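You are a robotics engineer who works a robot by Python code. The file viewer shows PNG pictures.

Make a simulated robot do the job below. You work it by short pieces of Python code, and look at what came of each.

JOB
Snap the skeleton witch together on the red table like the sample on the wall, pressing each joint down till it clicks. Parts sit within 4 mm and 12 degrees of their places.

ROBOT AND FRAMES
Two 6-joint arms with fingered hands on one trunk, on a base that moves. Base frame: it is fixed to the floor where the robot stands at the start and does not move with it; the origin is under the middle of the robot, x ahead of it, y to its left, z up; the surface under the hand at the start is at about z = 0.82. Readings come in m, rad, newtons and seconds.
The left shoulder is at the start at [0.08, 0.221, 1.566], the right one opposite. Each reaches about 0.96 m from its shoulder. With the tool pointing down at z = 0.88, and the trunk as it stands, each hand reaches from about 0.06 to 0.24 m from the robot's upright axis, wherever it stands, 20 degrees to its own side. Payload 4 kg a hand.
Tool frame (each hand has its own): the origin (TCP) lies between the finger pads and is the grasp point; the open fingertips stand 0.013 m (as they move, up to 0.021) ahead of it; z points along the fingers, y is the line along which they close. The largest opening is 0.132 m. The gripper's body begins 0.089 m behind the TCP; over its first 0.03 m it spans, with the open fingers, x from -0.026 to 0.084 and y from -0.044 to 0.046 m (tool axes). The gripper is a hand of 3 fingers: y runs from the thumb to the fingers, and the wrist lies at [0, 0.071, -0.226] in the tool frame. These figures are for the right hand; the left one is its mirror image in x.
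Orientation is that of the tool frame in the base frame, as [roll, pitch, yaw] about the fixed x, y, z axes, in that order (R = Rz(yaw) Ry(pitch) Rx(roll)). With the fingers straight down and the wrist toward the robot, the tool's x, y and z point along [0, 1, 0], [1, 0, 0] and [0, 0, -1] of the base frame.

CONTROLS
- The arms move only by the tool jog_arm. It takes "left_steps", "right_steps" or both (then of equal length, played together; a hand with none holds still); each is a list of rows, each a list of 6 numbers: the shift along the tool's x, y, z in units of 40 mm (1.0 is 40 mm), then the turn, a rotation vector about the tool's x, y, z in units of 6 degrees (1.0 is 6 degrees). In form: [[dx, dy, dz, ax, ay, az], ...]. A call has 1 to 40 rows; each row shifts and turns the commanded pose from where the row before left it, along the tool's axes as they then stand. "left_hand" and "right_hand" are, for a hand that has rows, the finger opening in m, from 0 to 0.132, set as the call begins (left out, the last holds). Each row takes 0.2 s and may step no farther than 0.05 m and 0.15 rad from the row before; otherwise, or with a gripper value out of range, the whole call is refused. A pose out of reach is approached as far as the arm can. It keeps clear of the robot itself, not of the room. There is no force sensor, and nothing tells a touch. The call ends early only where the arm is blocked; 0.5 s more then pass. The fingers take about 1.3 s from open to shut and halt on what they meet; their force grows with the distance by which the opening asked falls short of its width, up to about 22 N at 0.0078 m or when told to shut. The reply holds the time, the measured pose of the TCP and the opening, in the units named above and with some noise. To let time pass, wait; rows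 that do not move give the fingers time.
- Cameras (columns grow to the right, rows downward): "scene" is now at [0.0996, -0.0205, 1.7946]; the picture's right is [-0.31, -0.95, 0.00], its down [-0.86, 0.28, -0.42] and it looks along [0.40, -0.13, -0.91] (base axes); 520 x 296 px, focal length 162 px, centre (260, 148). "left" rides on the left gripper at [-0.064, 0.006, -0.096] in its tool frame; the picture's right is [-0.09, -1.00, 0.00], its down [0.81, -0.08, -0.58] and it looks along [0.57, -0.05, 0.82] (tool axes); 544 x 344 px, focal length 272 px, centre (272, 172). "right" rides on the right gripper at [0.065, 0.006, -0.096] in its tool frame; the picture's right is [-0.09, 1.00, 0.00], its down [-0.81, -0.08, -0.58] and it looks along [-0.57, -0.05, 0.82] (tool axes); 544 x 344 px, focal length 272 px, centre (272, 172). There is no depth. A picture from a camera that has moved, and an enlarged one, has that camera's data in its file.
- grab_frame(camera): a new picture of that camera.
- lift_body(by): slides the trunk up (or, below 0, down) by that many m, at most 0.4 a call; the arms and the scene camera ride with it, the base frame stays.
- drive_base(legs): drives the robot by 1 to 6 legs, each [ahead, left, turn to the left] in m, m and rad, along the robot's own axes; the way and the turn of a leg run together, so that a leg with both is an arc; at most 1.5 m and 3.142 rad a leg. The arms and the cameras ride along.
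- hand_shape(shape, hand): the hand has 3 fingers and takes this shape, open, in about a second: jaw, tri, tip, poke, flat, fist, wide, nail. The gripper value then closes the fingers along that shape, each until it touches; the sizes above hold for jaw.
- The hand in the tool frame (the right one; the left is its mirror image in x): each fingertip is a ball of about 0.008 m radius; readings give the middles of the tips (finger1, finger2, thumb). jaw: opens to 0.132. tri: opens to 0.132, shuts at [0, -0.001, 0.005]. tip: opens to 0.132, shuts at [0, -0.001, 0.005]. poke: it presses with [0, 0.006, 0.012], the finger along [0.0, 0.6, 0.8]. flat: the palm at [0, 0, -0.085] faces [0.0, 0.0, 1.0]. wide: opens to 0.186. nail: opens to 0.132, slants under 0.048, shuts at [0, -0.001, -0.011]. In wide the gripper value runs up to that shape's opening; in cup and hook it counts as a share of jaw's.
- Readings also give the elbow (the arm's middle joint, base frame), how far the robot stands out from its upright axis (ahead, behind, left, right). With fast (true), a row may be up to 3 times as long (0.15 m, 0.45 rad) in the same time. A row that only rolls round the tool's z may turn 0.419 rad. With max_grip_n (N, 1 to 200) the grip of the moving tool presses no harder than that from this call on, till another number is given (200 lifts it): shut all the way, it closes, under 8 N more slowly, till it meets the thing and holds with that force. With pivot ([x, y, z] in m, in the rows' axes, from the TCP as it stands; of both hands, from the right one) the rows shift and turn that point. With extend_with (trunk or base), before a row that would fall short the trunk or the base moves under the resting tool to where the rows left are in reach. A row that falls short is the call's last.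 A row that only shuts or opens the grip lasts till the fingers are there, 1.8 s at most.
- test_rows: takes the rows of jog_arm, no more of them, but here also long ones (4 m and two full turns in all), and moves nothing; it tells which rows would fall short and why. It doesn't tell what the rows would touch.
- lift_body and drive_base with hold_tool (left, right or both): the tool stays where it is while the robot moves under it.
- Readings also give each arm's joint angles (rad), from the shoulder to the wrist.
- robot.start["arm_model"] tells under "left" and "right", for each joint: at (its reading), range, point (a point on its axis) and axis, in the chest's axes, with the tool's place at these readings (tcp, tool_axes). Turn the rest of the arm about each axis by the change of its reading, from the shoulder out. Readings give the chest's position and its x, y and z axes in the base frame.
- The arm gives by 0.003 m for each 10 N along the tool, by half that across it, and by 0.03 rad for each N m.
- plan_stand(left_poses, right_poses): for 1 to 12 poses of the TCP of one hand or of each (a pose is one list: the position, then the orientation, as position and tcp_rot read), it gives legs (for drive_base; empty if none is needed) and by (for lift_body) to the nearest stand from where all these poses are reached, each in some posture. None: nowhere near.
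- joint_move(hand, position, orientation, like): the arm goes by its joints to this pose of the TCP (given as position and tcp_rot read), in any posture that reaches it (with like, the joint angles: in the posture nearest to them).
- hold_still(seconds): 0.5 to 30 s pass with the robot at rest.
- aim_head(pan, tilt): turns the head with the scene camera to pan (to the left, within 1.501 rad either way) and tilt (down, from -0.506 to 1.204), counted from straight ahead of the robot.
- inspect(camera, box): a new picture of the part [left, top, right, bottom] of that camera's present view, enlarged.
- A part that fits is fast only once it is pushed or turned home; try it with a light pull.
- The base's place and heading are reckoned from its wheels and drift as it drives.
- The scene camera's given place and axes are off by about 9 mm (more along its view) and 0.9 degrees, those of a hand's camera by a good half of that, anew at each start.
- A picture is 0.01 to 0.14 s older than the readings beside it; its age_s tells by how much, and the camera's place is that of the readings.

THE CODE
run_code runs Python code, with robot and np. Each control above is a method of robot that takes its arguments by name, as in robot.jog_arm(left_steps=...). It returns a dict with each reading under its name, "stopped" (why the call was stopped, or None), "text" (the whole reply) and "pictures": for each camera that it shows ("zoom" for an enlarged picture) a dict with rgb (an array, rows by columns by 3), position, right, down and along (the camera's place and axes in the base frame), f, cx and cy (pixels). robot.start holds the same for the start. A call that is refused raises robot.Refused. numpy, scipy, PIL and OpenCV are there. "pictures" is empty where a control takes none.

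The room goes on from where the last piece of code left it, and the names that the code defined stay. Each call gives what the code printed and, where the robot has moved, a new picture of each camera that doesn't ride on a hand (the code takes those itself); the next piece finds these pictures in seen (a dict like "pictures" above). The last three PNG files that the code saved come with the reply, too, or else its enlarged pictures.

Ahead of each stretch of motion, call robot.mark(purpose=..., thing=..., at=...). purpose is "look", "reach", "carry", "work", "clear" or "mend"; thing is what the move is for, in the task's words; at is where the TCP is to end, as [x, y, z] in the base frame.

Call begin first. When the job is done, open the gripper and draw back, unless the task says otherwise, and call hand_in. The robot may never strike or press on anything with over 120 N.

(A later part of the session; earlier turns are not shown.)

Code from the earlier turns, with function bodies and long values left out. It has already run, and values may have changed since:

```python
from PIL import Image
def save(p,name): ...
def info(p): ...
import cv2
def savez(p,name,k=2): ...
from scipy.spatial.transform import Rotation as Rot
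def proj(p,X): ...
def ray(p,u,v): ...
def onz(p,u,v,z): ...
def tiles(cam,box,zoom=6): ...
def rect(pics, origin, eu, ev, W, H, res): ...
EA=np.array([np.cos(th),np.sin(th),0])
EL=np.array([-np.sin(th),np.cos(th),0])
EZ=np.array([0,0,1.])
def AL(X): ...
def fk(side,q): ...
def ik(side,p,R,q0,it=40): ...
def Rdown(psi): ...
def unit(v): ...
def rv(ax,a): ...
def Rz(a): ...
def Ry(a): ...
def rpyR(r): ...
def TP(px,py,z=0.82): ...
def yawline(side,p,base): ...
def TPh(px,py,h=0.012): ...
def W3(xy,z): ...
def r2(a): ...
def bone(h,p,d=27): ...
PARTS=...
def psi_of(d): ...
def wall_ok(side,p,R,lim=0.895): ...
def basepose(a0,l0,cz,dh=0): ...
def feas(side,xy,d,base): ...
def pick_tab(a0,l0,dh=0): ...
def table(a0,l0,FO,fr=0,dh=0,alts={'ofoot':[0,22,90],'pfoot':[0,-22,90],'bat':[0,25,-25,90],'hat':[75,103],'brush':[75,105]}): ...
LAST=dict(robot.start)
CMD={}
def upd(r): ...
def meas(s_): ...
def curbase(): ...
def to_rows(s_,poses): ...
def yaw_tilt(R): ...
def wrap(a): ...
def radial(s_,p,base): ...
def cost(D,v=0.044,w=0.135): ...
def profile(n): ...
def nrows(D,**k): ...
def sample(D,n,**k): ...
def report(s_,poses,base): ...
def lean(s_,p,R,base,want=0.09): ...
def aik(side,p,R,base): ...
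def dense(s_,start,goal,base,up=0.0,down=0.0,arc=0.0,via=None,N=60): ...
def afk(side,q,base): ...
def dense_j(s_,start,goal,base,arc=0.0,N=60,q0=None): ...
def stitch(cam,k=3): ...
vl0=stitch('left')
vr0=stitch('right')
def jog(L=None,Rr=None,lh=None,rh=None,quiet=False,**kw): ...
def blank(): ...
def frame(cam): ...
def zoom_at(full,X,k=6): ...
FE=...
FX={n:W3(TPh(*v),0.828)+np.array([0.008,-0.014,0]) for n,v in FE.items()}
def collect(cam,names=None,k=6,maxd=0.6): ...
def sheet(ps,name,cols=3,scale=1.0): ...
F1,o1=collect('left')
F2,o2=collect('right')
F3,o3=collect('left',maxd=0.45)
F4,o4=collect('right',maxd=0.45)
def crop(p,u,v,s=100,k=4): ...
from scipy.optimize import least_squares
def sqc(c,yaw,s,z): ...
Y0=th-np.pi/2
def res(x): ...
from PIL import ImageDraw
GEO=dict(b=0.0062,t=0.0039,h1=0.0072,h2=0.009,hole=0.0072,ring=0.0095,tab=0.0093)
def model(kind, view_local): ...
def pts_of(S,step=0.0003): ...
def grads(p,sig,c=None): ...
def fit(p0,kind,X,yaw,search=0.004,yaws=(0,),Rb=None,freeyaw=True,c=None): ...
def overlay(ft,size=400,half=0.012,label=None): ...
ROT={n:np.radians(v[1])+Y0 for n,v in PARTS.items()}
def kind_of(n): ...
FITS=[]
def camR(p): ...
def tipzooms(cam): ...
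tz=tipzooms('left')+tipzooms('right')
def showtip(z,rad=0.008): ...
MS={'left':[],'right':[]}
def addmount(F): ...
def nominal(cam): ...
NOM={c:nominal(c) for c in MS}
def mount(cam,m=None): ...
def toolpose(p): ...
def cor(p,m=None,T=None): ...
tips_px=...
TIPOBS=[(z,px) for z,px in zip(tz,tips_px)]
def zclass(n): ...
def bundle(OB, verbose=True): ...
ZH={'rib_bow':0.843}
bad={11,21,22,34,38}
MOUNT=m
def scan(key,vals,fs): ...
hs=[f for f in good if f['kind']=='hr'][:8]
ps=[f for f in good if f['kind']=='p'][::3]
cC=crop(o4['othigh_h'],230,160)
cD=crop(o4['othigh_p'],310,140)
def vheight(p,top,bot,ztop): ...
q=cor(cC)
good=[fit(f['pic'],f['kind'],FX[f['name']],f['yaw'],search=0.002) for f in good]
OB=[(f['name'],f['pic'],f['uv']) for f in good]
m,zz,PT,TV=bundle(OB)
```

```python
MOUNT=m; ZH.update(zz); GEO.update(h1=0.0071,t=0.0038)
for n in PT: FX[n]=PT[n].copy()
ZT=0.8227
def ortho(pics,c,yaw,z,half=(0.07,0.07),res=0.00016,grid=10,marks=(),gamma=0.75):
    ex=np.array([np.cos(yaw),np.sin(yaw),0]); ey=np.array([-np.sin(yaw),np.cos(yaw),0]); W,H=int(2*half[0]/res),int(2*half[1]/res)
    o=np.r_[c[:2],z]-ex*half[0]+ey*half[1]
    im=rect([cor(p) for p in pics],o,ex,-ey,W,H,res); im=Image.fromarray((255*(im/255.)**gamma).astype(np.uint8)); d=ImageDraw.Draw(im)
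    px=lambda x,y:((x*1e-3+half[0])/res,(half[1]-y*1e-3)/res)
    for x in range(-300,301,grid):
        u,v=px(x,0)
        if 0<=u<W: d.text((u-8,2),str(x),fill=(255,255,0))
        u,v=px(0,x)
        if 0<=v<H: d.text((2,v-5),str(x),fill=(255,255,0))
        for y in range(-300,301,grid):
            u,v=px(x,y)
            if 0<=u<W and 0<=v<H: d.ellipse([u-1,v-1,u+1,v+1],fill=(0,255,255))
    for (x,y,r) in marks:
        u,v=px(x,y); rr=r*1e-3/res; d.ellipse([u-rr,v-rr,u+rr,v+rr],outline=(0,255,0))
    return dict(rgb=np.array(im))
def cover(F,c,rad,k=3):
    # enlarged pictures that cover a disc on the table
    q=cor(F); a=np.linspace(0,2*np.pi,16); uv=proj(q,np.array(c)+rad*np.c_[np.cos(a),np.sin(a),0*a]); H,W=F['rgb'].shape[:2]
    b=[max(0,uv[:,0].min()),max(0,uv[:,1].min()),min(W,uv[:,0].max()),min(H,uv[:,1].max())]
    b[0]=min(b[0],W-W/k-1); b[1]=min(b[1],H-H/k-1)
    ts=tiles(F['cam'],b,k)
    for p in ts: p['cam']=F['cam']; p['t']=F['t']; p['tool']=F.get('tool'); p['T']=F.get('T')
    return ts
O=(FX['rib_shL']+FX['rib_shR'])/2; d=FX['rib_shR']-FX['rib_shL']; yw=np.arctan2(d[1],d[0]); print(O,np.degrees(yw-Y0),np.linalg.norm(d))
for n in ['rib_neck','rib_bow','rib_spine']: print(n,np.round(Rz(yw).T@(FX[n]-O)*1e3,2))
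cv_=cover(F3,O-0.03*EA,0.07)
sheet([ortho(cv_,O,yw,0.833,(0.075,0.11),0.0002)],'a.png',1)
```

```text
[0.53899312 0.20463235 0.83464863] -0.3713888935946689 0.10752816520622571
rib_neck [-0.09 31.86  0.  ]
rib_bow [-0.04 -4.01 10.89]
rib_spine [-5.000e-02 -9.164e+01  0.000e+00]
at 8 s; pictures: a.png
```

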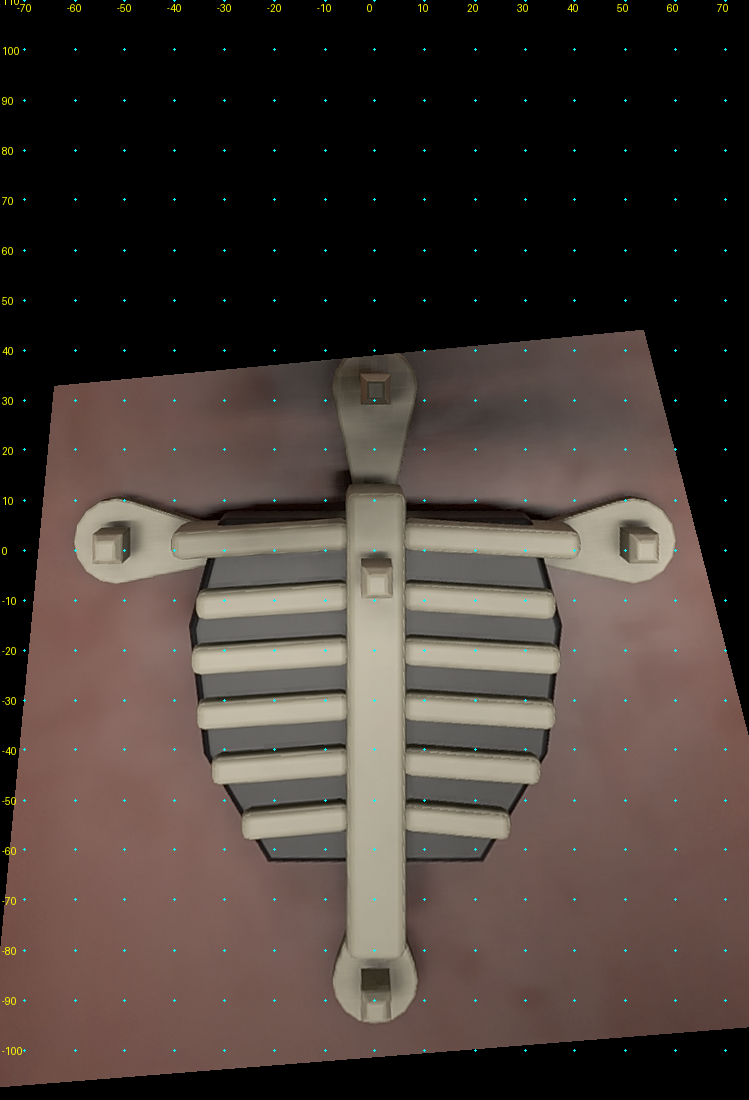

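```python
ZT=0.822
def hgt(n): return {'rib_bow':0.023,'skull_h':0.018}.get(n,0.0125)
A=np.array([W3(TPh(*FE[n],hgt(n)),0)[:2] for n in PT]); B=np.array([PT[n][:2] for n in PT])
M,_=cv2.estimateAffinePartial2D(A.astype(np.float32)*1000,B.astype(np.float32)*1000,method=cv2.LMEDS); print(M,np.round(A*1000@M[:,:2].T+M[:,2]-B*1000,1).T)
def old2new(xy): return M[:,:2]@xy+M[:,2]/1000
for n in FE:
    if n not in PT: FX[n][:2]=old2new(W3(TPh(*FE[n],hgt(n)),0)[:2])
def TXY(X): return np.array([-(X@EL),X@EA])
for p,uvs in((F3,[(100,228),(445,246.5)]),(F1,[(142,161),(405,179)]),(F2,[(260,201),(480,129.5)])):
    print([np.round(TXY(onz(cor(p),u,v,ZT)),4) for u,v in uvs])
for px in [(120,93),(1364,93),(1364,958),(120,958)]:
    print(np.round(TXY(np.r_[old2new(W3(TPh(*px,0),0)[:2]),0]),4))
print({n:np.round(TXY(FX[n])*1000).tolist() for n in FX})
# overlay of the sample on the mosaic
wimg=np.array(Image.open('wall.png')).astype(np.float32); timg=np.array(Image.open('top.png')).astype(np.float32)
def layout(px,py):
    k=0.4/0.7*0.985; A_=np.array([[k,0,px-566*k],[0,k,py-463*k]]); w_=cv2.warpAffine(wimg,A_,(1500,1050))
    hsv=cv2.cvtColor(w_.astype(np.uint8),cv2.COLOR_RGB2HSV); bg=((hsv[...,0]>70)&(hsv[...,0]<110)&(hsv[...,2]>50))|(w_.sum(2)==0); a=(~bg)[...,None]*0.6
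    Image.fromarray((timg*(1-a)+w_*a).astype(np.uint8)).save('a.png')
layout(692,455)
```

```text
[[ 9.80303732e-01  7.08687510e-03  1.39729519e+01]
 [-7.08687510e-03  9.80303732e-01 -6.63519697e+00]] [[-0.8  1.2  1.1 -1.5  0.8 -0.9 -1.2  1.4 -0.7 -0.  -0.4 -0.4 -1.4  2.
   1.6 -0.8]
 [ 0.3 -0.5 -1.5  0.8  0.   0.9 -0.9 -1.4  0.5  0.7  0.2  0.1 -0.5  0.4
   0.3  0.4]]
[array([-0.4909,  0.3139]), array([-0.1392,  0.3129])]
[array([-0.5055,  0.313 ]), array([-0.1198,  0.3116])]
[array([-0.0536,  0.308 ]), array([0.3148, 0.3092])]
[-0.5281  0.9062]
[0.3255 0.9   ]
[0.3212 0.3065]
[-0.5324  0.3126]
{'rib_neck': [-341.0, 497.0], 'rib_shL': [-395.0, 465.0], 'rib_shR': [-287.0, 465.0], 'rib_spine': [-341.0, 373.0], 'rib_bow': [-341.0, 461.0], 'pelvis_h': [-383.0, 800.0], 'pelvis_pP': [-371.0, 850.0], 'pelvis_pO': [-330.0, 818.0], 'bow_h': [-272.0, 797.0], 'bat_h': [-200.0, 827.0], 'ofoot_h': [-96.0, 860.0], 'pfoot_h': [-460.0, 856.0], 'oshin_h': [-476.0, 705.0], 'oshin_p': [-408.0, 718.0], 'pshin_h': [-137.0, 753.0], 'pshin_p': [-69.0, 753.0], 'pupper_h': [-304.0, 654.0], 'pupper_p': [-326.0, 704.0], 'oupper_h': [-204.0, 716.0], 'oupper_p': [-222.0, 658.0], 'hat_h': [-12.0, 672.0], 'pfore_h': [98.0, 690.0], 'pfore_p': [97.0, 741.0], 'ofore_h': [26.0, 801.0], 'ofore_p': [31.0, 852.0], 'phand_h': [72.0, 634.0], 'phand_p': [117.0, 614.0], 'ohand_h': [173.0, 520.0], 'ohand_p': [131.0, 541.0], 'pthigh_h': [81.0, 548.0], 'pthigh_p': [9.0, 521.0], 'skull_h': [-69.0, 476.0], 'skull_p': [-66.0, 522.0], 'othigh_h': [-10.0, 386.0], 'othigh_p': [-85.0, 405.0], 'broom_h': [125.0, 438.0], 'broom_p': [216.0, 433.0], 'brush_h': [48.0, 372.0]}
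at 8 s; pictures: a.png
```

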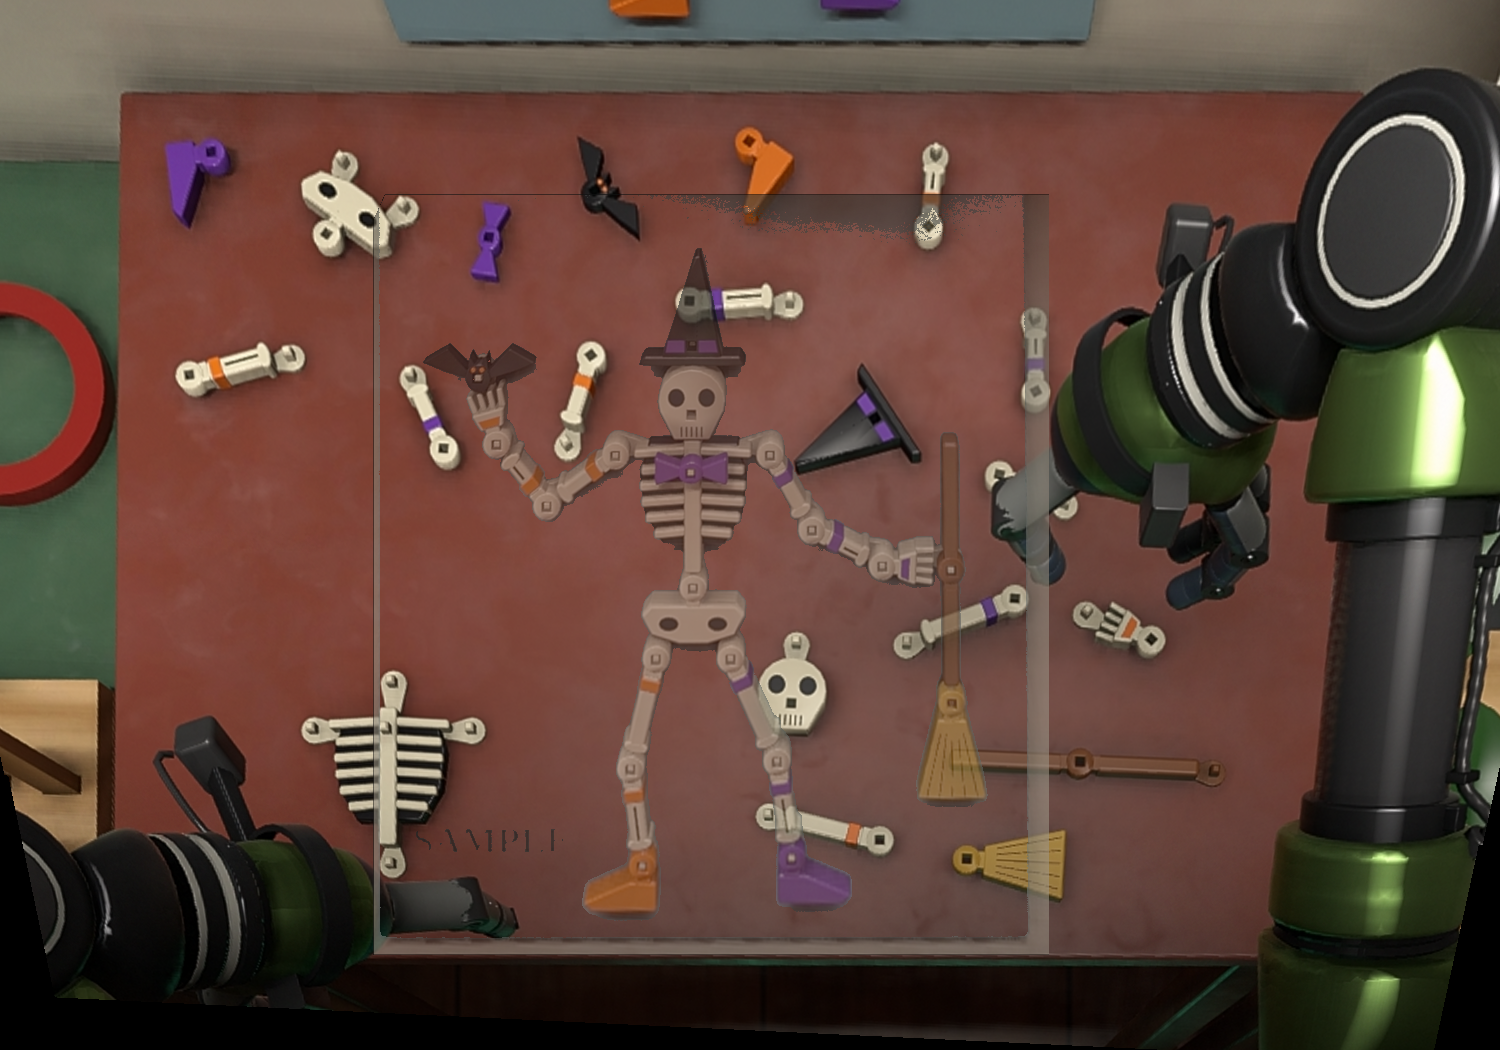

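```python
for c in('left','right'): CMD[c]=TV[c,LAST['time_s']]
HIST=[]
def look(cam):
    F=frame(cam); addmount(F); F['T']=toolpose(F); p,R=F['T']
    print(cam,'fused-cmd mm',np.round((p-CMD[cam][0])*1e3,1),'deg',np.round(Rot.from_matrix(R@CMD[cam][1].T).as_rotvec(degrees=True),2)); HIST.append((cam,F['t'],CMD[cam],F['T'])); return F
_zoom_at=zoom_at
def zoom_at(full,X,k=6):
    p=_zoom_at(full,X,k)
    if p is not None: p['T']=full.get('T')
    return p
def plan(s_,goal,v=0.044,w=0.135,**k):
    base=curbase(); D,tl=dense(s_,CMD[s_],goal,base,**k); P=sample(D,nrows(D,v=v,w=w),v=v,w=w); report(s_,P,base); return P
def test(L=None,Rr=None):
    a={}
    if L is not None and Rr is not None:
        n=max(len(L),len(Rr)); L=list(L)+[L[-1]]*(n-len(L)); Rr=list(Rr)+[Rr[-1]]*(n-len(Rr))
    if L is not None: a['left_steps']=to_rows('left',L)
    if Rr is not None: a['right_steps']=to_rows('right',Rr)
    t=robot.test_rows(**a)['text']; ok='every row is in reach' in t
    if not ok: print(t)
    return ok
def see(F,names,search=0.004,yaws=(0,),k=6,minscore=0.3):
    out={}
    for n in names:
        p=zoom_at(F,FX[n],k)
        if p is None: continue
        p['name']=n; out[n]=fit(p,kind_of(n),FX[n],ROT[n.split('_')[0]],search=search,yaws=yaws)
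        f=out[n]; print(n,'sc %.2f'%f['score'],'d mm',np.round((f['X']-FX[n])*1e3,2),'yaw %.1f'%np.degrees(f['yaw']-Y0))
    return out
ROT['rib']=yw
G=O+Rz(yw)@np.array([0,-0.027,0]); G[2]=0.836; RG=Rdown(yw-np.pi/2)
P=plan('left',(G+EZ*0.022,RG))
if test(P):
    r=jog(P,lh=0.092); F=look('left'); s1=see(F,['rib_neck','rib_shL','rib_shR','rib_spine','rib_bow']); savez(F,'l.png'); sheet([overlay(f,300) for f in s1.values()],'a.png',5)
```

```text
left rows 3 min margin 0.14 max dq 0.11 zmin 0.858 wall 0.358 qend [ 0.17 -0.43  0.    2.15  0.71 -1.8   1.54]
left t 9.5 pos [0.5134 0.2131 0.856 ] err mm [ 0.4  1.1 -2. ] rot deg [-0.07  0.08 -0.37] open 0.0901 cz 1.4257
left fused-cmd mm [-0.4  0.7 -0.9] deg [-0.11  0.04 -0.3 ]
rib_shL sc 0.41 d mm [-0.02 -0.32  0.  ] yaw -0.6
rib_shR sc 0.34 d mm [-0.15  0.26  0.  ] yaw -0.4
rib_spine sc 0.36 d mm [-1.1   0.43  0.  ] yaw -0.9
rib_bow sc 0.44 d mm [-0.03 -0.07  0.  ] yaw -0.2
at 9 s; pictures: scene, l.png, a.png
```

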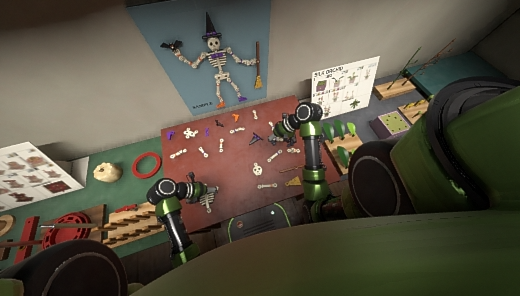

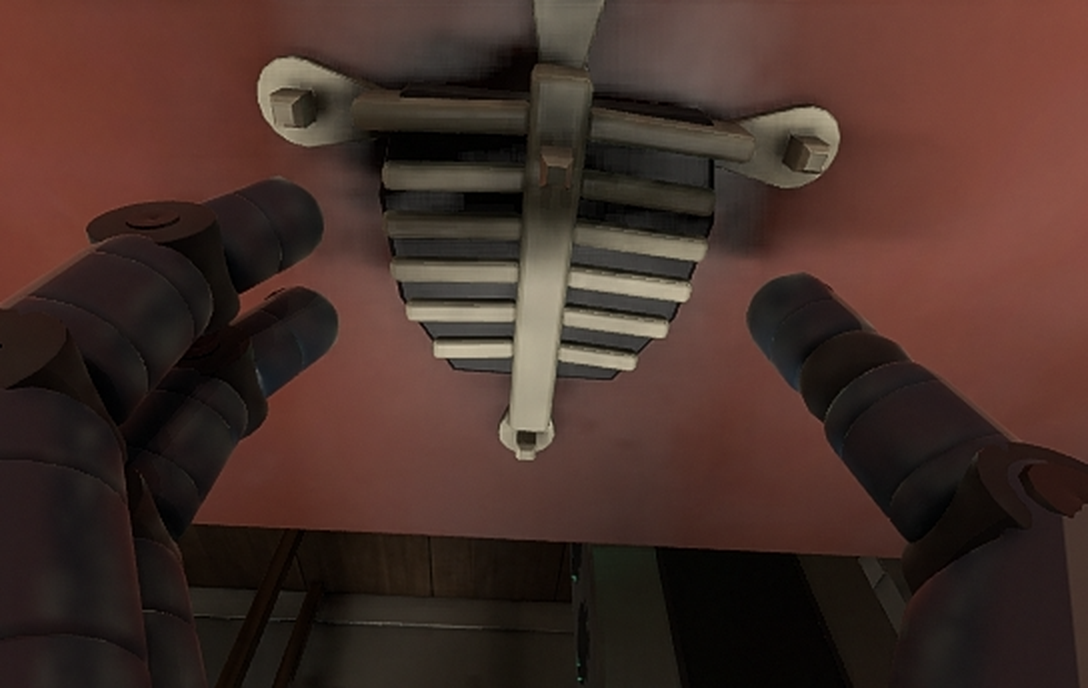

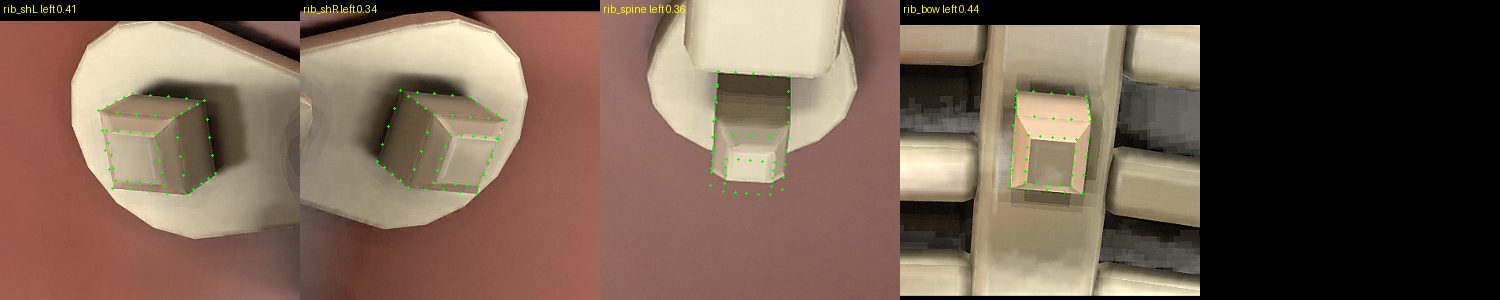

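```python
OB+=[(n,f['pic'],f['uv']) for n,f in s1.items() if n!='rib_spine']
def line(s_,goal,step=0.012,w=0.1):
    p0,R0_=CMD[s_]; p1,R1_=goal; dr=Rot.from_matrix(R0_.T@R1_).as_rotvec()
    n=max(1,int(np.ceil(max(np.linalg.norm(p1-p0)/step,np.linalg.norm(dr)/w)-1e-6)))
    return [(p0+(p1-p0)*(i+1)/n,R0_@Rot.from_rotvec(dr*(i+1)/n).as_matrix()) for i in range(n)]
def mv(s_,P,hand=None,**k):
    return jog(P,None,lh=hand,**k) if s_=='left' else jog(None,P,rh=hand,**k)
r=mv('left',line('left',(G+EZ*0.0005,RG))); F=look('left'); s2=see(F,['rib_shL','rib_shR','rib_bow'])
OB+=[(n,f['pic'],f['uv']) for n,f in s2.items()]
m,zz,PT,TV=bundle(OB); print({k:np.round(v[0],4) for k,v in TV.items()})
r=mv('left',[CMD['left']],hand=0.064); print(r['left_fingertips'])
F=look('left'); s3=see(F,['rib_shL','rib_shR','rib_bow']); savez(F,'l.png'); sheet([overlay(f,300) for f in list(s2.values())+list(s3.values())],'a.png',6)
```

```text
left t 10.3 pos [0.5134 0.2137 0.8359] err mm [ 0.4  1.7 -0.6] rot deg [ 0.05  0.05 -0.37] open 0.0938 cz 1.4257
left fused-cmd mm [ 0.4  1.9 -0.9] deg [ 0.01 -0.06 -0.33]
rib_shL sc 0.37 d mm [1.   0.26 0.  ] yaw -0.4
rib_shR sc 0.39 d mm [1.04 1.12 0.  ] yaw -0.6
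rib_bow sc 0.49 d mm [1.09 0.61 0.  ] yaw -0.7
left [ 7.58 -1.38  5.83] [0.1  0.06 0.15] sd [0.7  0.62 0.84] [0.15 0.17 0.16]
right [  0.83  -2.63 -12.73] [0.13 0.27 0.17] sd [0.84 0.58 1.31] [0.14 0.19 0.16]
{'brush_h': (0.8349, 1.1), 'peg': (0.834, 1.0), 'rib_bow': (0.845, 1.1), 'ring': (0.835, 1.1), 'skull_h': (0.8403, 1.1)}
rms mm 0.040423070474398644 tips 0.4854684007384247 view rms 0.2692071395402101 0.01356752125948038
[('rib_bow', 'left', 6.2, [0.12, -0.02]), ('skull_p', 'right', 6.2, [0.06, -0.11]), ('skull_p', 'left', 6.2, [-0.11, -0.04]), ('rib_shR', 'left', 6.2, [-0.12, 0.0])]
{('left', 6.2): array([0.5338, 0.2046, 1.0704]), ('left', 8.4): array([0.533 , 0.2041, 0.9317]), ('left', 9.5): array([0.513 , 0.213 , 0.8572]), ('left', 10.3): array([0.5128, 0.2135, 0.8358]), ('right', 6.2): array([ 0.5025, -0.2106,  1.0891]), ('right', 8.4): array([ 0.501 , -0.2109,  0.9506])}
left t 11.7 pos [0.5133 0.2137 0.8357] err mm [ 0.3  1.7 -0.8] rot deg [ 0.03 -0.01 -0.37] open 0.0675 cz 1.4256
[[-0.0124, 0.0443, 0.0048], [0.012, 0.0411, 0.0046], [0.0, -0.0433, 0.0042]]
left fused-cmd mm [ 0.3  1.9 -1. ] deg [ 0.01 -0.1  -0.31]
rib_shL sc 0.37 d mm [0.94 0.84 0.  ] yaw -0.1
rib_shR sc 0.41 d mm [1.62 0.9  0.  ] yaw 0.2
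rib_bow sc 0.49 d mm [1.42 1.01 0.  ] yaw -0.2
at 12 s; pictures: scene, l.png, a.png
```

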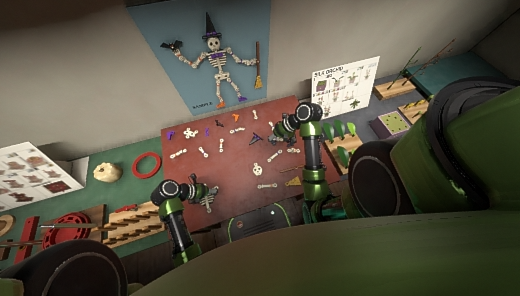

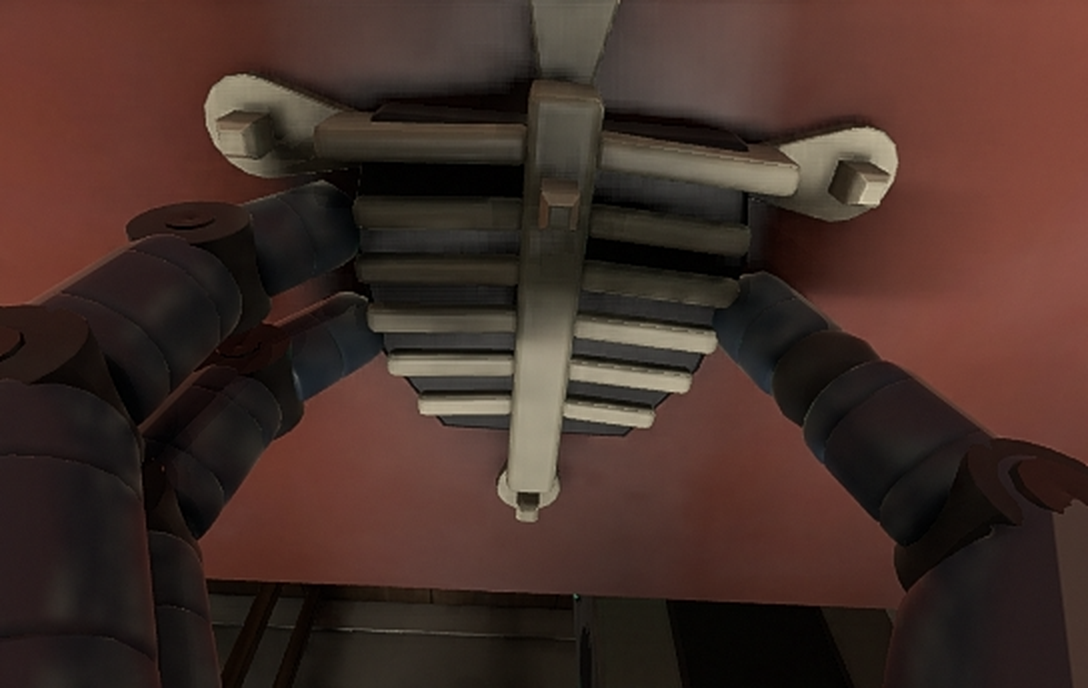

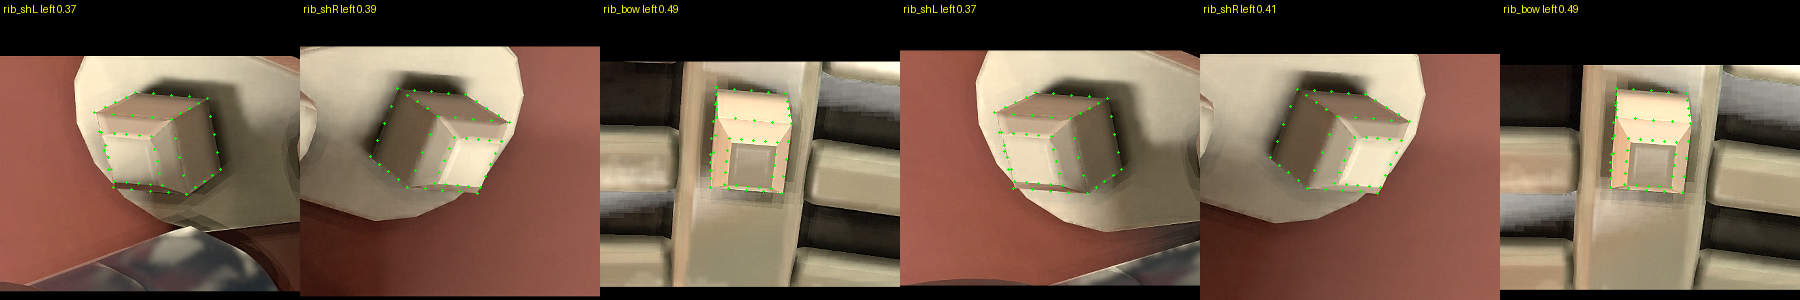

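```python
MOUNT=m; ZH.update(zz); ZT=0.8212
for n in PT: FX[n]=PT[n].copy()
for n in FX:
    if n not in PT: FX[n][2]=ZH.get(zclass(n),ZH['ring'])
FIG=dict(rib_neck=(0,32),rib_shL=(-54,0),rib_shR=(54,0),rib_spine=(0,-92),rib_bow=(0,-4),skull_p=(0,78),oupper_p=(-102,-35.5),ofore_p=(-137,8),ohand_p=(-150,54),
 pupper_p=(84,-52),pfore_p=(132.5,-77.5),phand_p=(180,-80),broom_p=(180,-172),pelvis_pO=(-26,-142),pelvis_pP=(26,-142),othigh_p=(-44,-219.5),pthigh_p=(58,-214),oshin_p=(-36.5,-287),pshin_p=(68,-281.5))
PAR=dict(bow='rib_bow',skull='rib_neck',hat='skull_p',oupper='rib_shL',ofore='oupper_p',ohand='ofore_p',bat='ohand_p',pupper='rib_shR',pfore='pupper_p',phand='pfore_p',broom='phand_p',brush='broom_p',pelvis='rib_spine',othigh='pelvis_pO',pthigh='pelvis_pP',oshin='othigh_p',pshin='pthigh_p',ofoot='oshin_p',pfoot='pshin_p')
def ang(v): return np.arctan2(v[1],v[0])
for n in PAR:
    if n+'_p' in FIG:
        v=np.array(FIG[n+'_p'])-FIG[PAR[n]]; w_=FX[n+'_p']-FX[n+'_h']; ROT[n]=ang(w_)-ang(v)
        print(n,'len fig %.1f table %.1f'%(np.linalg.norm(v),np.linalg.norm(w_[:2])*1e3),'rot %.1f'%np.degrees(wrap(ROT[n]-Y0)))
GR={n:(np.array(v[3],float),v[4]) for n,v in PARTS.items()}
for n in ['oupper','ofore','ohand','pupper','pfore','phand','othigh','pthigh','oshin','pshin']:
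    v=np.array(FIG[n+'_p'])-FIG[PAR[n]]; GR[n]=(unit(v)*(16 if 'hand' in n else 27),np.degrees(ang(v)))
FO=W3((-0.139,0.652),0); FY=Y0+np.radians(-0.4)
def feas2(side,p,psi,base):
    R=Rdown(psi); p=np.r_[p[:2],0.835]; q,m=aik(side,p,R,base)
    if m<0: return m
    if wall_ok(side,p,R,0.90)<0: return -1
    return min(m,aik(side,p+EZ*0.03,R,base)[1]+0.03)
def table2(names=None,base=None,alts={'ofoot':[0,22,90],'pfoot':[0,-22,90],'bat':[0,25,-25,90],'hat':[75,103],'brush':[75,90,105]},CZ=np.arange(1.215,1.59,0.03)):
    base=base or curbase(); print(np.round(CZ,3))
    for n in names or PAR:
        go,ax0=GR[n]; a=FX[n+'_h']+Rz(ROT[n])@np.r_[go,0]/1000; b=FO+Rz(FY)@np.r_[go+FIG[PAR[n]],0]/1000
        for ax in alts.get(n,[ax0]):
            s=''
            for s_ in('left','right'):
                for fl in(0,180):
                    A=[feas2(s_,a,ROT[n]+np.radians(ax+fl),(*base[:3],cz))>0.04 for cz in CZ]; B=[feas2(s_,b,FY+np.radians(ax+fl),(*base[:3],cz))>0.04 for cz in CZ]
                    cam=(r2(ax+fl)[:,0]*(1 if s_=='right' else -1))@go<-3
                    if any(A) and any(B): s+=' '+s_[0]+str(fl).ljust(3)+('C' if cam else ' ')+''.join(('#' if x and y else 'p' if x else 'q' if y else '.')+('|' if k==7 else '') for k,(x,y) in enumerate(zip(A,B)))
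            print(n.ljust(7),str(round(ax)).ljust(4),s)
table2()
```

```text
skull len fig 46.0 table 45.8 rot -3.5
oupper len fig 59.7 table 60.7 rot 35.6
ofore len fig 55.8 table 51.0 rot -44.6
ohand len fig 47.8 table 47.8 rot 47.0
pupper len fig 60.0 table 54.6 rot 173.0
pfore len fig 54.8 table 50.8 rot 118.8
phand len fig 47.6 table 49.2 rot -20.1
broom len fig 92.0 table 91.0 rot 86.5
othigh len fig 79.6 table 77.8 rot -91.4
pthigh len fig 78.8 table 77.6 rot -93.9
oshin len fig 67.9 table 69.7 rot 94.4
pshin len fig 68.2 table 68.4 rot 81.2
[1.215 1.245 1.275 1.305 1.335 1.365 1.395 1.425 1.455 1.485 1.515 1.545
 1.575]
bow     0     l0   q#######|#qqqq r0   #######q|qqqqq
skull   90    l0   .......q|qq.pp l180 ########|##### r0   qq######|##### r180 .......q|qq#pp
hat     75    l0  C...qqq##|q.... l180 ########|##p.. r0   qqqqqqqq|qqqp. r180C......##|ppppp
hat     103   l0  C...ppp#p|pp... l180 q#######|##q.. r0   qqqqqqqq|qqpp. r180Cppp#####|#pppp
oupper  -144  l0  C...ppppp|p###q l180 qqqq####|####q
ofore   129   r180C..p####q|qqq..
ohand   106   l180 ########|##qqq r180C.pppp###|ppppp
bat     0     r0   ####qqqq|qq...
bat     25    l0   ########|##qqq r0   ######qq|qqq..
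bat     -25   r0   #qqqqqqq|q....
bat     90    l0  Cppppp###|#qqq. r0   qqqqqq##|qq...
pupper  -60   l0  Cqqqqqqqq|q###q r0   ppp#####|#qqqq r180C...ppp#q|qqqqq
pfore   -28   r0   qqqq####|####q r180C...ppppp|ppp#q
phand   -3    l0  C########|###qq r0   ########|#####
broom   90    l180C########|###qq r180 ....ppp#|#####
brush   75    l0   ........|.p#p. l180C########|##### r180 .....ppp|p####
brush   90    l0   .......p|pp#p. l180C########|#####
brush   105   l180Cqqq#####|##### r180 .....###|#####
pelvis  90    l180C########|###qq r180 pppp....|..qqq
othigh  -103  l0  C..qqqqqq|qqq## l180 pppppppp|p#### r0   ........|....# r180Cqqqq####|#####
pthigh  -66   l0  Cqqqqq###|##qqq l180 pppppppp|ppppq r180Cpppp####|#####
oshin   -84   r0   ppppp...|....q
pshin   -82   l0  C########|###qq r0   pppppppp|pp##q
ofoot   0     l0   pppqqqqq|qqqqq
ofoot   22   
ofoot   90    l180C...p###q|qqqqq
pfoot   0    
pfoot   -22   l180 pppppppp|...qq
pfoot   90
at 12 s; pictures: none, as the robot has not moved
```

```python
def caps(s_,p,R,base):
    q,_=aik(s_,p,R,base); sx=1 if s_=='right' else -1
    if q is None: return []
    _,_,e,w=afk(s_,q,base); sh=np.array([base[0],base[1],base[3]])+Rz(base[2])@np.array([0.08,-0.221*sx,0])
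    palm=p+R@np.array([0,-0.005,-0.125]); cam=p+R@np.array([sx*0.068,0.006,-0.10])
    return [(sh,e,0.06),(e,w,0.06),(w,palm,0.05),(p+R@np.array([0,0.04,-0.06]),p+R@np.array([0,0.02,0]),0.03),(p+R@np.array([0,-0.045,-0.06]),p+R@np.array([0,-0.02,0]),0.02),(palm,cam,0.022)]
def segd(a,b,c,d):
    t=np.linspace(0,1,9)[:,None]; A=a+(b-a)*t; B=c+(d-c)*t; return np.linalg.norm(A[:,None]-B[None],axis=2).min()
def armgap(L,Rr,base=None):
    base=base or curbase(); L=L or [CMD['left']]; Rr=Rr or [CMD['right']]; n=max(len(L),len(Rr)); g=9
    for i in range(n):
        for a,b,r in caps('left',*L[min(i,len(L)-1)],base):
            for c,d,r_ in caps('right',*Rr[min(i,len(Rr)-1)],base): g=min(g,segd(a,b,c,d)-r-r_)
    return g
Gp=FO+Rz(FY)@np.array([0,-0.027,0]); Gp[2]=CMD['left'][0][2]
robot.mark(purpose='carry',thing='ribcage',at=Gp.tolist())
up=line('left',(CMD['left'][0]+EZ*0.008,RG),0.004); c0=CMD['left']; CMD['left']=up[-1]
P=plan('left',(Gp+EZ*0.008,RG),up=0.035,down=0.035,v=0.035); CMD['left']=c0
P=up+P+[(Gp+EZ*0.003,RG),(Gp,RG)]
print(np.round([p[2] for p,R in P],3),'gap',armgap(P,None))
if test(P):
    r=jog(P); F=look('left'); savez(F,'l.png')
    for n in ['rib_neck','rib_shL','rib_shR','rib_spine','rib_bow']: FX[n][:2]=(FO+Rz(FY)@np.r_[FIG[n],0]/1000)[:2]
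    s4=see(F,['rib_shL','rib_shR','rib_bow']); sheet([overlay(f,300) for f in s4.values()],'a.png',3)
```

```text
left rows 11 min margin 0.21 max dq 0.10 zmin 0.844 wall 0.180 qend [-0.38  0.15  0.    1.55  0.65 -1.44  1.95]
[0.84  0.844 0.858 0.87  0.875 0.876 0.877 0.877 0.876 0.875 0.87  0.858
 0.844 0.839 0.836] gap 0.10924538061276919
left t 15.8 pos [ 0.6384 -0.0308  0.8347] err mm [-1.1  1.5 -1.8] rot deg [ 0.03 -0.01 -0.37] open 0.0678 cz 1.426
left fused-cmd mm [-0.9  0.6 -1.1] deg [-0.04 -0.04 -0.31]
rib_shL sc 0.35 d mm [-0.1  -0.81  0.  ] yaw -0.6
rib_shR sc 0.37 d mm [ 0.36 -0.67  0.  ] yaw 0.2
rib_bow sc 0.44 d mm [ 0.16 -0.71  0.  ] yaw -0.2
at 16 s; pictures: scene, l.png, a.png
```

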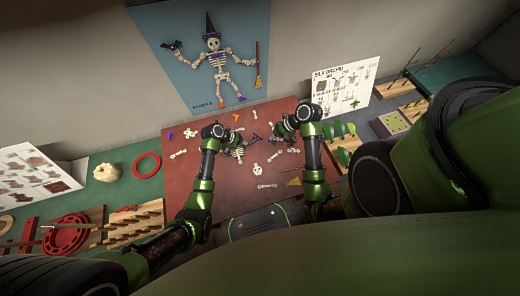

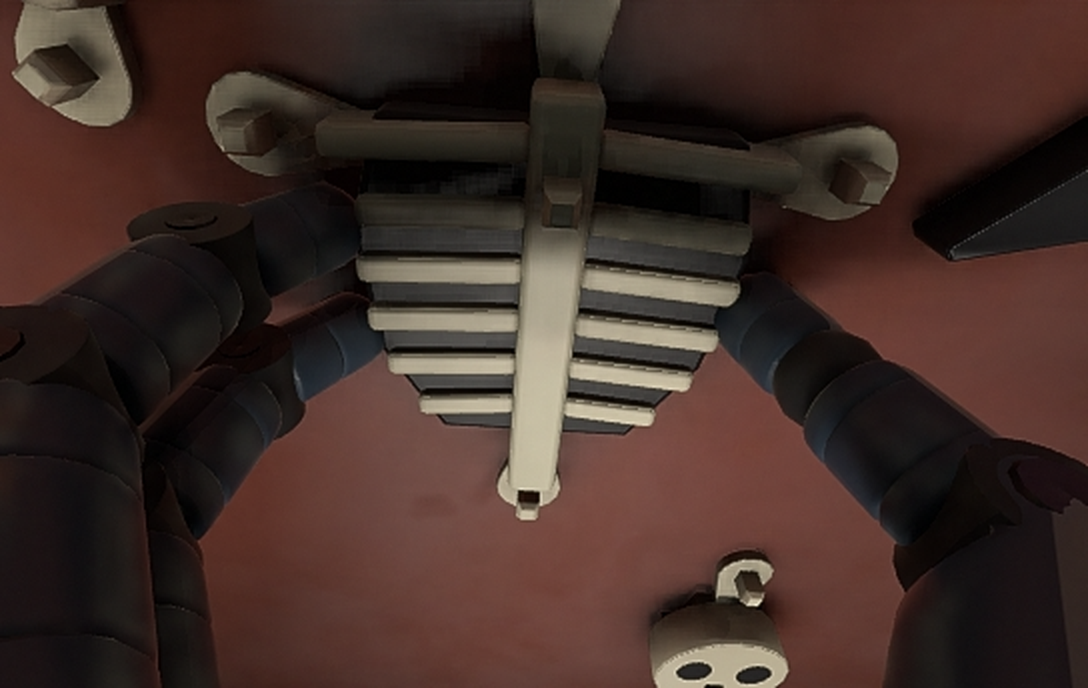

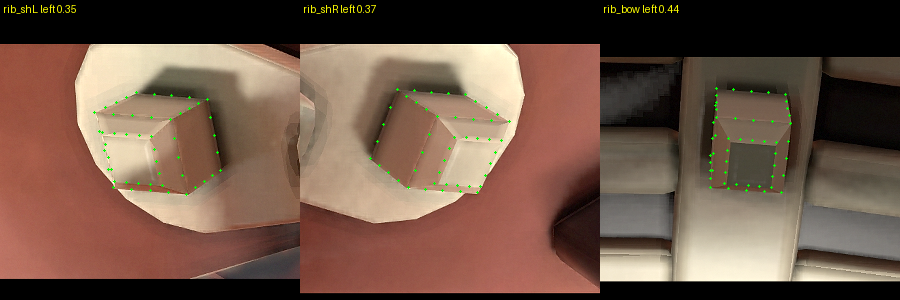

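```python
def clear(s_,thing,opening,h=0.035):
    p,R=CMD[s_]; robot.mark(purpose='clear',thing=thing,at=(p+EZ*h).tolist())
    return mv(s_,[(p,R),(p+EZ*0.002,R),(p+EZ*0.012,R),(p+EZ*(0.012+h)/2*1.15,R),(p+EZ*h,R)],hand=opening)
r=clear('left','ribcage',0.084,0.04)
F=look('left'); s5=see(F,['rib_shL','rib_shR','rib_bow','rib_neck','skull_p','skull_h','othigh_p','othigh_h','oupper_p'])
OB+=[(n+('@1' if n.startswith('rib') else ''),f['pic'],f['uv']) for n,f in s5.items() if f['score']>0.3]
sheet([overlay(f,300) for f in s5.values()],'a.png',5)
Gb=FX['bow_h'].copy(); Gb[2]=0.835; Rb_=Rdown(ROT['bow'])
P=plan('left',(Gb+EZ*0.04,Rb_),arc=0.01); print(armgap(P,None),test(P))
```

```text
left t 18.1 pos [ 0.6396 -0.032   0.8758] err mm [ 0.1  0.3 -0.7] rot deg [ 0.03 -0.01 -0.37] open 0.0835 cz 1.426
left fused-cmd mm [ 0.   0.3 -0.5] deg [-0.05 -0.08 -0.32]
rib_shL sc 0.37 d mm [ 0.26 -0.62  0.  ] yaw -0.1
rib_shR sc 0.33 d mm [ 0.78 -0.44  0.  ] yaw 0.3
rib_bow sc 0.36 d mm [ 0.49 -0.63  0.  ] yaw -0.1
skull_p sc 0.53 d mm [ 0.89 -0.71  0.  ] yaw -2.9
skull_h sc 0.79 d mm [ 1.1  -0.63  0.  ] yaw -3.7
othigh_p sc 0.48 d mm [ 1.38 -0.59  0.  ] yaw 269.8
othigh_h sc 0.72 d mm [ 1.47 -0.39  0.  ] yaw 269.1
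oupper_p sc 0.34 d mm [ 0.65 -1.37  0.  ] yaw 396.0
left rows 29 min margin 0.07 max dq 0.14 zmin 0.875 wall 0.050 qend [-0.29  0.63  0.    0.91 -0.69 -1.65 -1.43]
0.10957483790440921 True
at 18 s; pictures: scene, a.png
```

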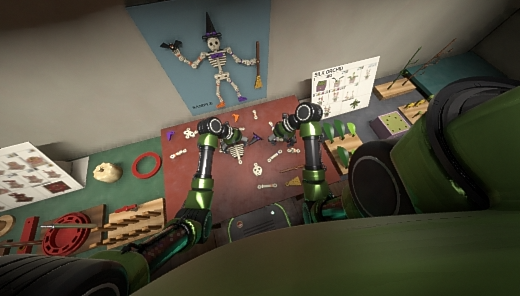

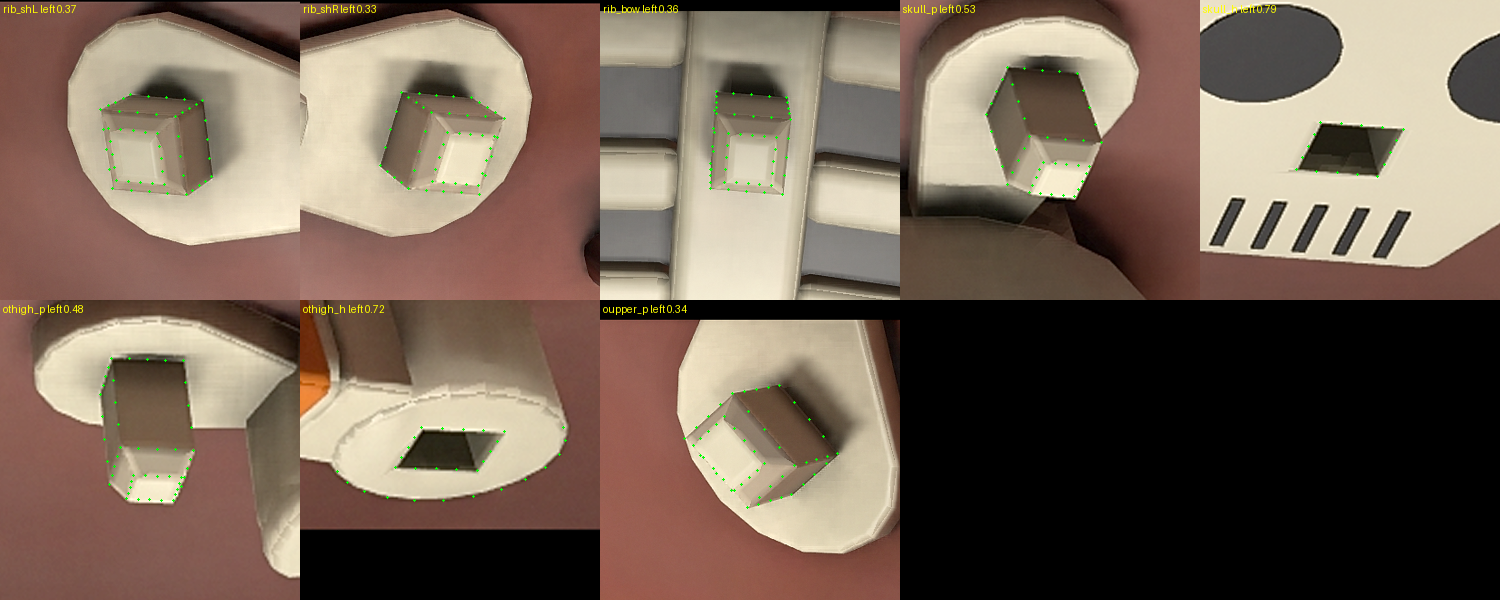

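```python
m,zz,PT,TV=bundle(OB); MOUNT=m; ZH.update(zz)
for n in PT:
    if n.endswith('@1'): FX[n[:-2]]=PT[n].copy()
    elif not n.startswith('rib'): FX[n]=PT[n].copy()
O=(FX['rib_shL']+FX['rib_shR'])/2; FY=ang(FX['rib_shR']-FX['rib_shL']); FO=O*[1,1,0]; ROT['rib']=FY
for n in ['rib_neck','rib_spine']: FX[n]=O+Rz(FY)@np.r_[FIG[n],0]/1000
print(TXY(FO),np.degrees(FY-Y0))
def phi(s_,p,psi,base): return np.degrees(wrap(psi-np.pi/2-radial(s_,p,base)))
def options(names=None,base=None,alts={'bow':[0],'ofoot':[0,22,90],'pfoot':[0,-22,90],'bat':[0,25,-25,90],'hat':[75,103],'brush':[75,90,105]},CZ=np.arange(1.215,1.59,0.03),show=True):
    base=base or curbase(); out={}
    for n in names or PAR:
        go,ax0=GR[n]; a=FX[n+'_h']+Rz(ROT[n])@np.r_[go,0]/1000; b=FO+Rz(FY)@np.r_[go+FIG[PAR[n]],0]/1000
        for ax in alts.get(n,[ax0]):
            for s_ in('left','right'):
                for fl in(0,180):
                    p1,p2=ROT[n]+np.radians(ax+fl),FY+np.radians(ax+fl)
                    A=[feas2(s_,a,p1,(*base[:3],cz))>0.04 for cz in CZ]; B=[feas2(s_,b,p2,(*base[:3],cz))>0.04 for cz in CZ]
                    cam=(r2(ax+fl)[:,0]*(1 if s_=='right' else -1))@go<-3
                    if any(A) and any(B):
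                        f1,f2=phi(s_,a,p1,base),phi(s_,b,p2,base); out.setdefault(n,[]).append((s_,ax,fl,cam,f1,f2,np.array(A),np.array(B)))
                        if show: print(n.ljust(7),str(round(ax)).ljust(4),s_[0]+str(fl).ljust(3)+('C' if cam else ' '),''.join(('#' if x and y else 'p' if x else 'q' if y else '.')+('|' if k==7 else '') for k,(x,y) in enumerate(zip(A,B))),'%5d %5d  turn %d'%(f1,f2,abs(f2-f1)))
    return out
OP=options()
```

```text
left [ 7.68 -1.18  5.86] [0.1  0.06 0.12] sd [0.65 0.58 0.81] [0.14 0.12 0.13]
right [  1.01  -2.54 -12.78] [0.12 0.26 0.17] sd [0.81 0.56 1.12] [0.13 0.15 0.13]
{'brush_h': (0.8346, 1.1), 'peg': (0.8338, 0.9), 'rib_bow': (0.8447, 1.0), 'ring': (0.8347, 1.0), 'skull_h': (0.84, 0.9)}
rms mm 0.0439684278440667 tips 0.5089884151454662 view rms 0.28932337217220166 0.014202625880039225
[('rib_bow', 'right', 6.2, [0.07, 0.12]), ('skull_p', 'right', 6.2, [0.07, -0.11]), ('oupper_p', 'right', 6.2, [0.03, -0.12]), ('rib_bow', 'left', 6.2, [0.12, -0.03])]
[-0.13920418  0.65202107] -0.1005110369364854
bow     0    l0    q#######|#qqqq   -87  -151  turn 63
bow     0    r0    #######q|qqqqq  -128   154  turn 282
skull   90   l0    .......q|qq.pp   -43   -63  turn 19
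skull   90   l180  ########|#####   136   116  turn 19
skull   90   r0    qq######|#####  -120  -113  turn 7
skull   90   r180  .......q|qq#pp    59    66  turn 7
hat     75   l0  C ...qqq##|q....    58   -81  turn 139
hat     75   l180  ########|##p..  -121    98  turn 220
hat     75   r0    qqqqqqqq|qqqp.     8  -126  turn 134
hat     75   r180C ......##|ppppp  -171    53  turn 225
hat     103  l0  C ...ppp#p|pp...    86   -53  turn 139
hat     103  l180  q#######|##q..   -93   126  turn 220
hat     103  r0    qqqqqqqq|qqpp.    36   -98  turn 134
hat     103  r180C ppp#####|#pppp  -143    81  turn 225
oupper  -144 l0  C ...ppppp|p###q    91    57  turn 33
oupper  -144 l180  qqqq####|####q   -88  -122  turn 33
ofore   129  r180C ..p####q|qqq..    80    91  turn 10
ohand   106  l180  ########|##qqq  -147   117  turn 264
ohand   106  r180C .pppp###|ppppp   169    68  turn 100
bat     0    r0    ####qqqq|qq...    96   144  turn 47
bat     25   l0    ########|##qqq   161  -145  turn 306
bat     25   r0    ######qq|qqq..   121   169  turn 47
bat     -25  r0    #qqqqqqq|q....    71   119  turn 47
bat     90   l0  C ppppp###|#qqq.  -133   -80  turn 53
bat     90   r0    qqqqqq##|qq...  -173  -125  turn 47
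pupper  -60  l0  C qqqqqqqq|q###q   -59   156  turn 215
pupper  -60  r0    ppp#####|#qqqq  -106   101  turn 207
pupper  -60  r180C ...ppp#q|qqqqq    73   -78  turn 152
pfore   -28  r0    qqqq####|####q   -85   137  turn 222
pfore   -28  r180C ...ppppp|ppp#q    94   -42  turn 137
phand   -3   l0  C ########|###qq  -154  -135  turn 18
phand   -3   r0    ########|#####   159   167  turn 8
broom   90   l180C ########|###qq  -115   141  turn 257
broom   90   r180  ....ppp#|#####  -161    85  turn 246
brush   75   l0    ........|.p#p.    53   -44  turn 97
brush   75   l180C ########|#####  -126   135  turn 262
brush   75   r180  .....ppp|p####   165    68  turn 96
brush   90   l0    .......p|pp#p.    68   -29  turn 97
brush   90   l180C ########|#####  -111   150  turn 262
brush   105  l180C qqq#####|#####   -96   165  turn 262
brush   105  r180  .....###|#####  -164    98  turn 263
pelvis  90   l180C ########|###qq  -133   126  turn 259
pelvis  90   r180  pppp....|..qqq  -170    57  turn 227
othigh  -103 l0  C ..qqqqqq|qqq##    48   114  turn 65
othigh  -103 l180  pppppppp|p####  -131   -65  turn 65
othigh  -103 r0    ........|....#   -44    35  turn 80
othigh  -103 r180C qqqq####|#####   135  -144  turn 279
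pthigh  -66  l0  C qqqqq###|##qqq    73   159  turn 85
pthigh  -66  l180  pppppppp|ppppq  -106   -20  turn 85
pthigh  -66  r180C pppp####|#####  -161   -98  turn 63
oshin   -84  r0    ppppp...|....q   144    43  turn 100
pshin   -82  l0  C ########|###qq  -154   155  turn 309
pshin   -82  r0    pppppppp|pp##q   161    61  turn 99
ofoot   0    l0    pppqqqqq|qqqqq   -98  -124  turn 26
ofoot   90   l180C ...p###q|qqqqq   171   145  turn 26
pfoot   -22  l180  pppppppp|...qq  -111    45  turn 156
at 18 s; pictures: none, as the robot has not moved
```

```python
robot.mark(purpose='reach',thing='bow tie',at=Gb.tolist())
P=plan('left',(Gb+EZ*0.04,Rb_),arc=0.01,w=0.145)
if test(P):
    r=jog(P,lh=0.04); F=look('left'); savez(F,'l.png')
    s6=see(F,['bow_h','bat_h','pelvis_h','pelvis_pO','pelvis_pP'],search=0.008,yaws=(-10,0,10))
    sheet([overlay(f,300) for f in s6.values()],'a.png',5)
    f=s6['bow_h']; sheet([ortho(cover(F,f['X'],0.035),f['X'],f['yaw'],f['X'][2],(0.04,0.03),0.00008)],'b.png',1)
```

```text
left rows 27 min margin 0.07 max dq 0.15 zmin 0.875 wall 0.050 qend [-0.29  0.63  0.    0.91 -0.69 -1.65 -1.43]
left t 24.0 pos [0.8399 0.0511 0.8743] err mm [-0.5  0.9 -0.7] rot deg [ 0.15  0.25 -0.21] open 0.0389 cz 1.4255
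left fused-cmd mm [-1.   0.8 -0.8] deg [ 0.21  0.3  -0.21]
bow_h sc 0.54 d mm [0.8  2.39 0.  ] yaw 80.6
bat_h sc 0.15 d mm [ 2.77 -2.21  0.  ] yaw -52.4
pelvis_h sc 0.66 d mm [-1.36  0.86  0.  ] yaw 142.7
pelvis_pO sc 0.29 d mm [4.48 2.41 0.  ] yaw 142.1
pelvis_pP sc 0.17 d mm [-4.    0.11  0.  ] yaw 144.3
at 24 s; pictures: scene, l.png, a.png, b.png
```

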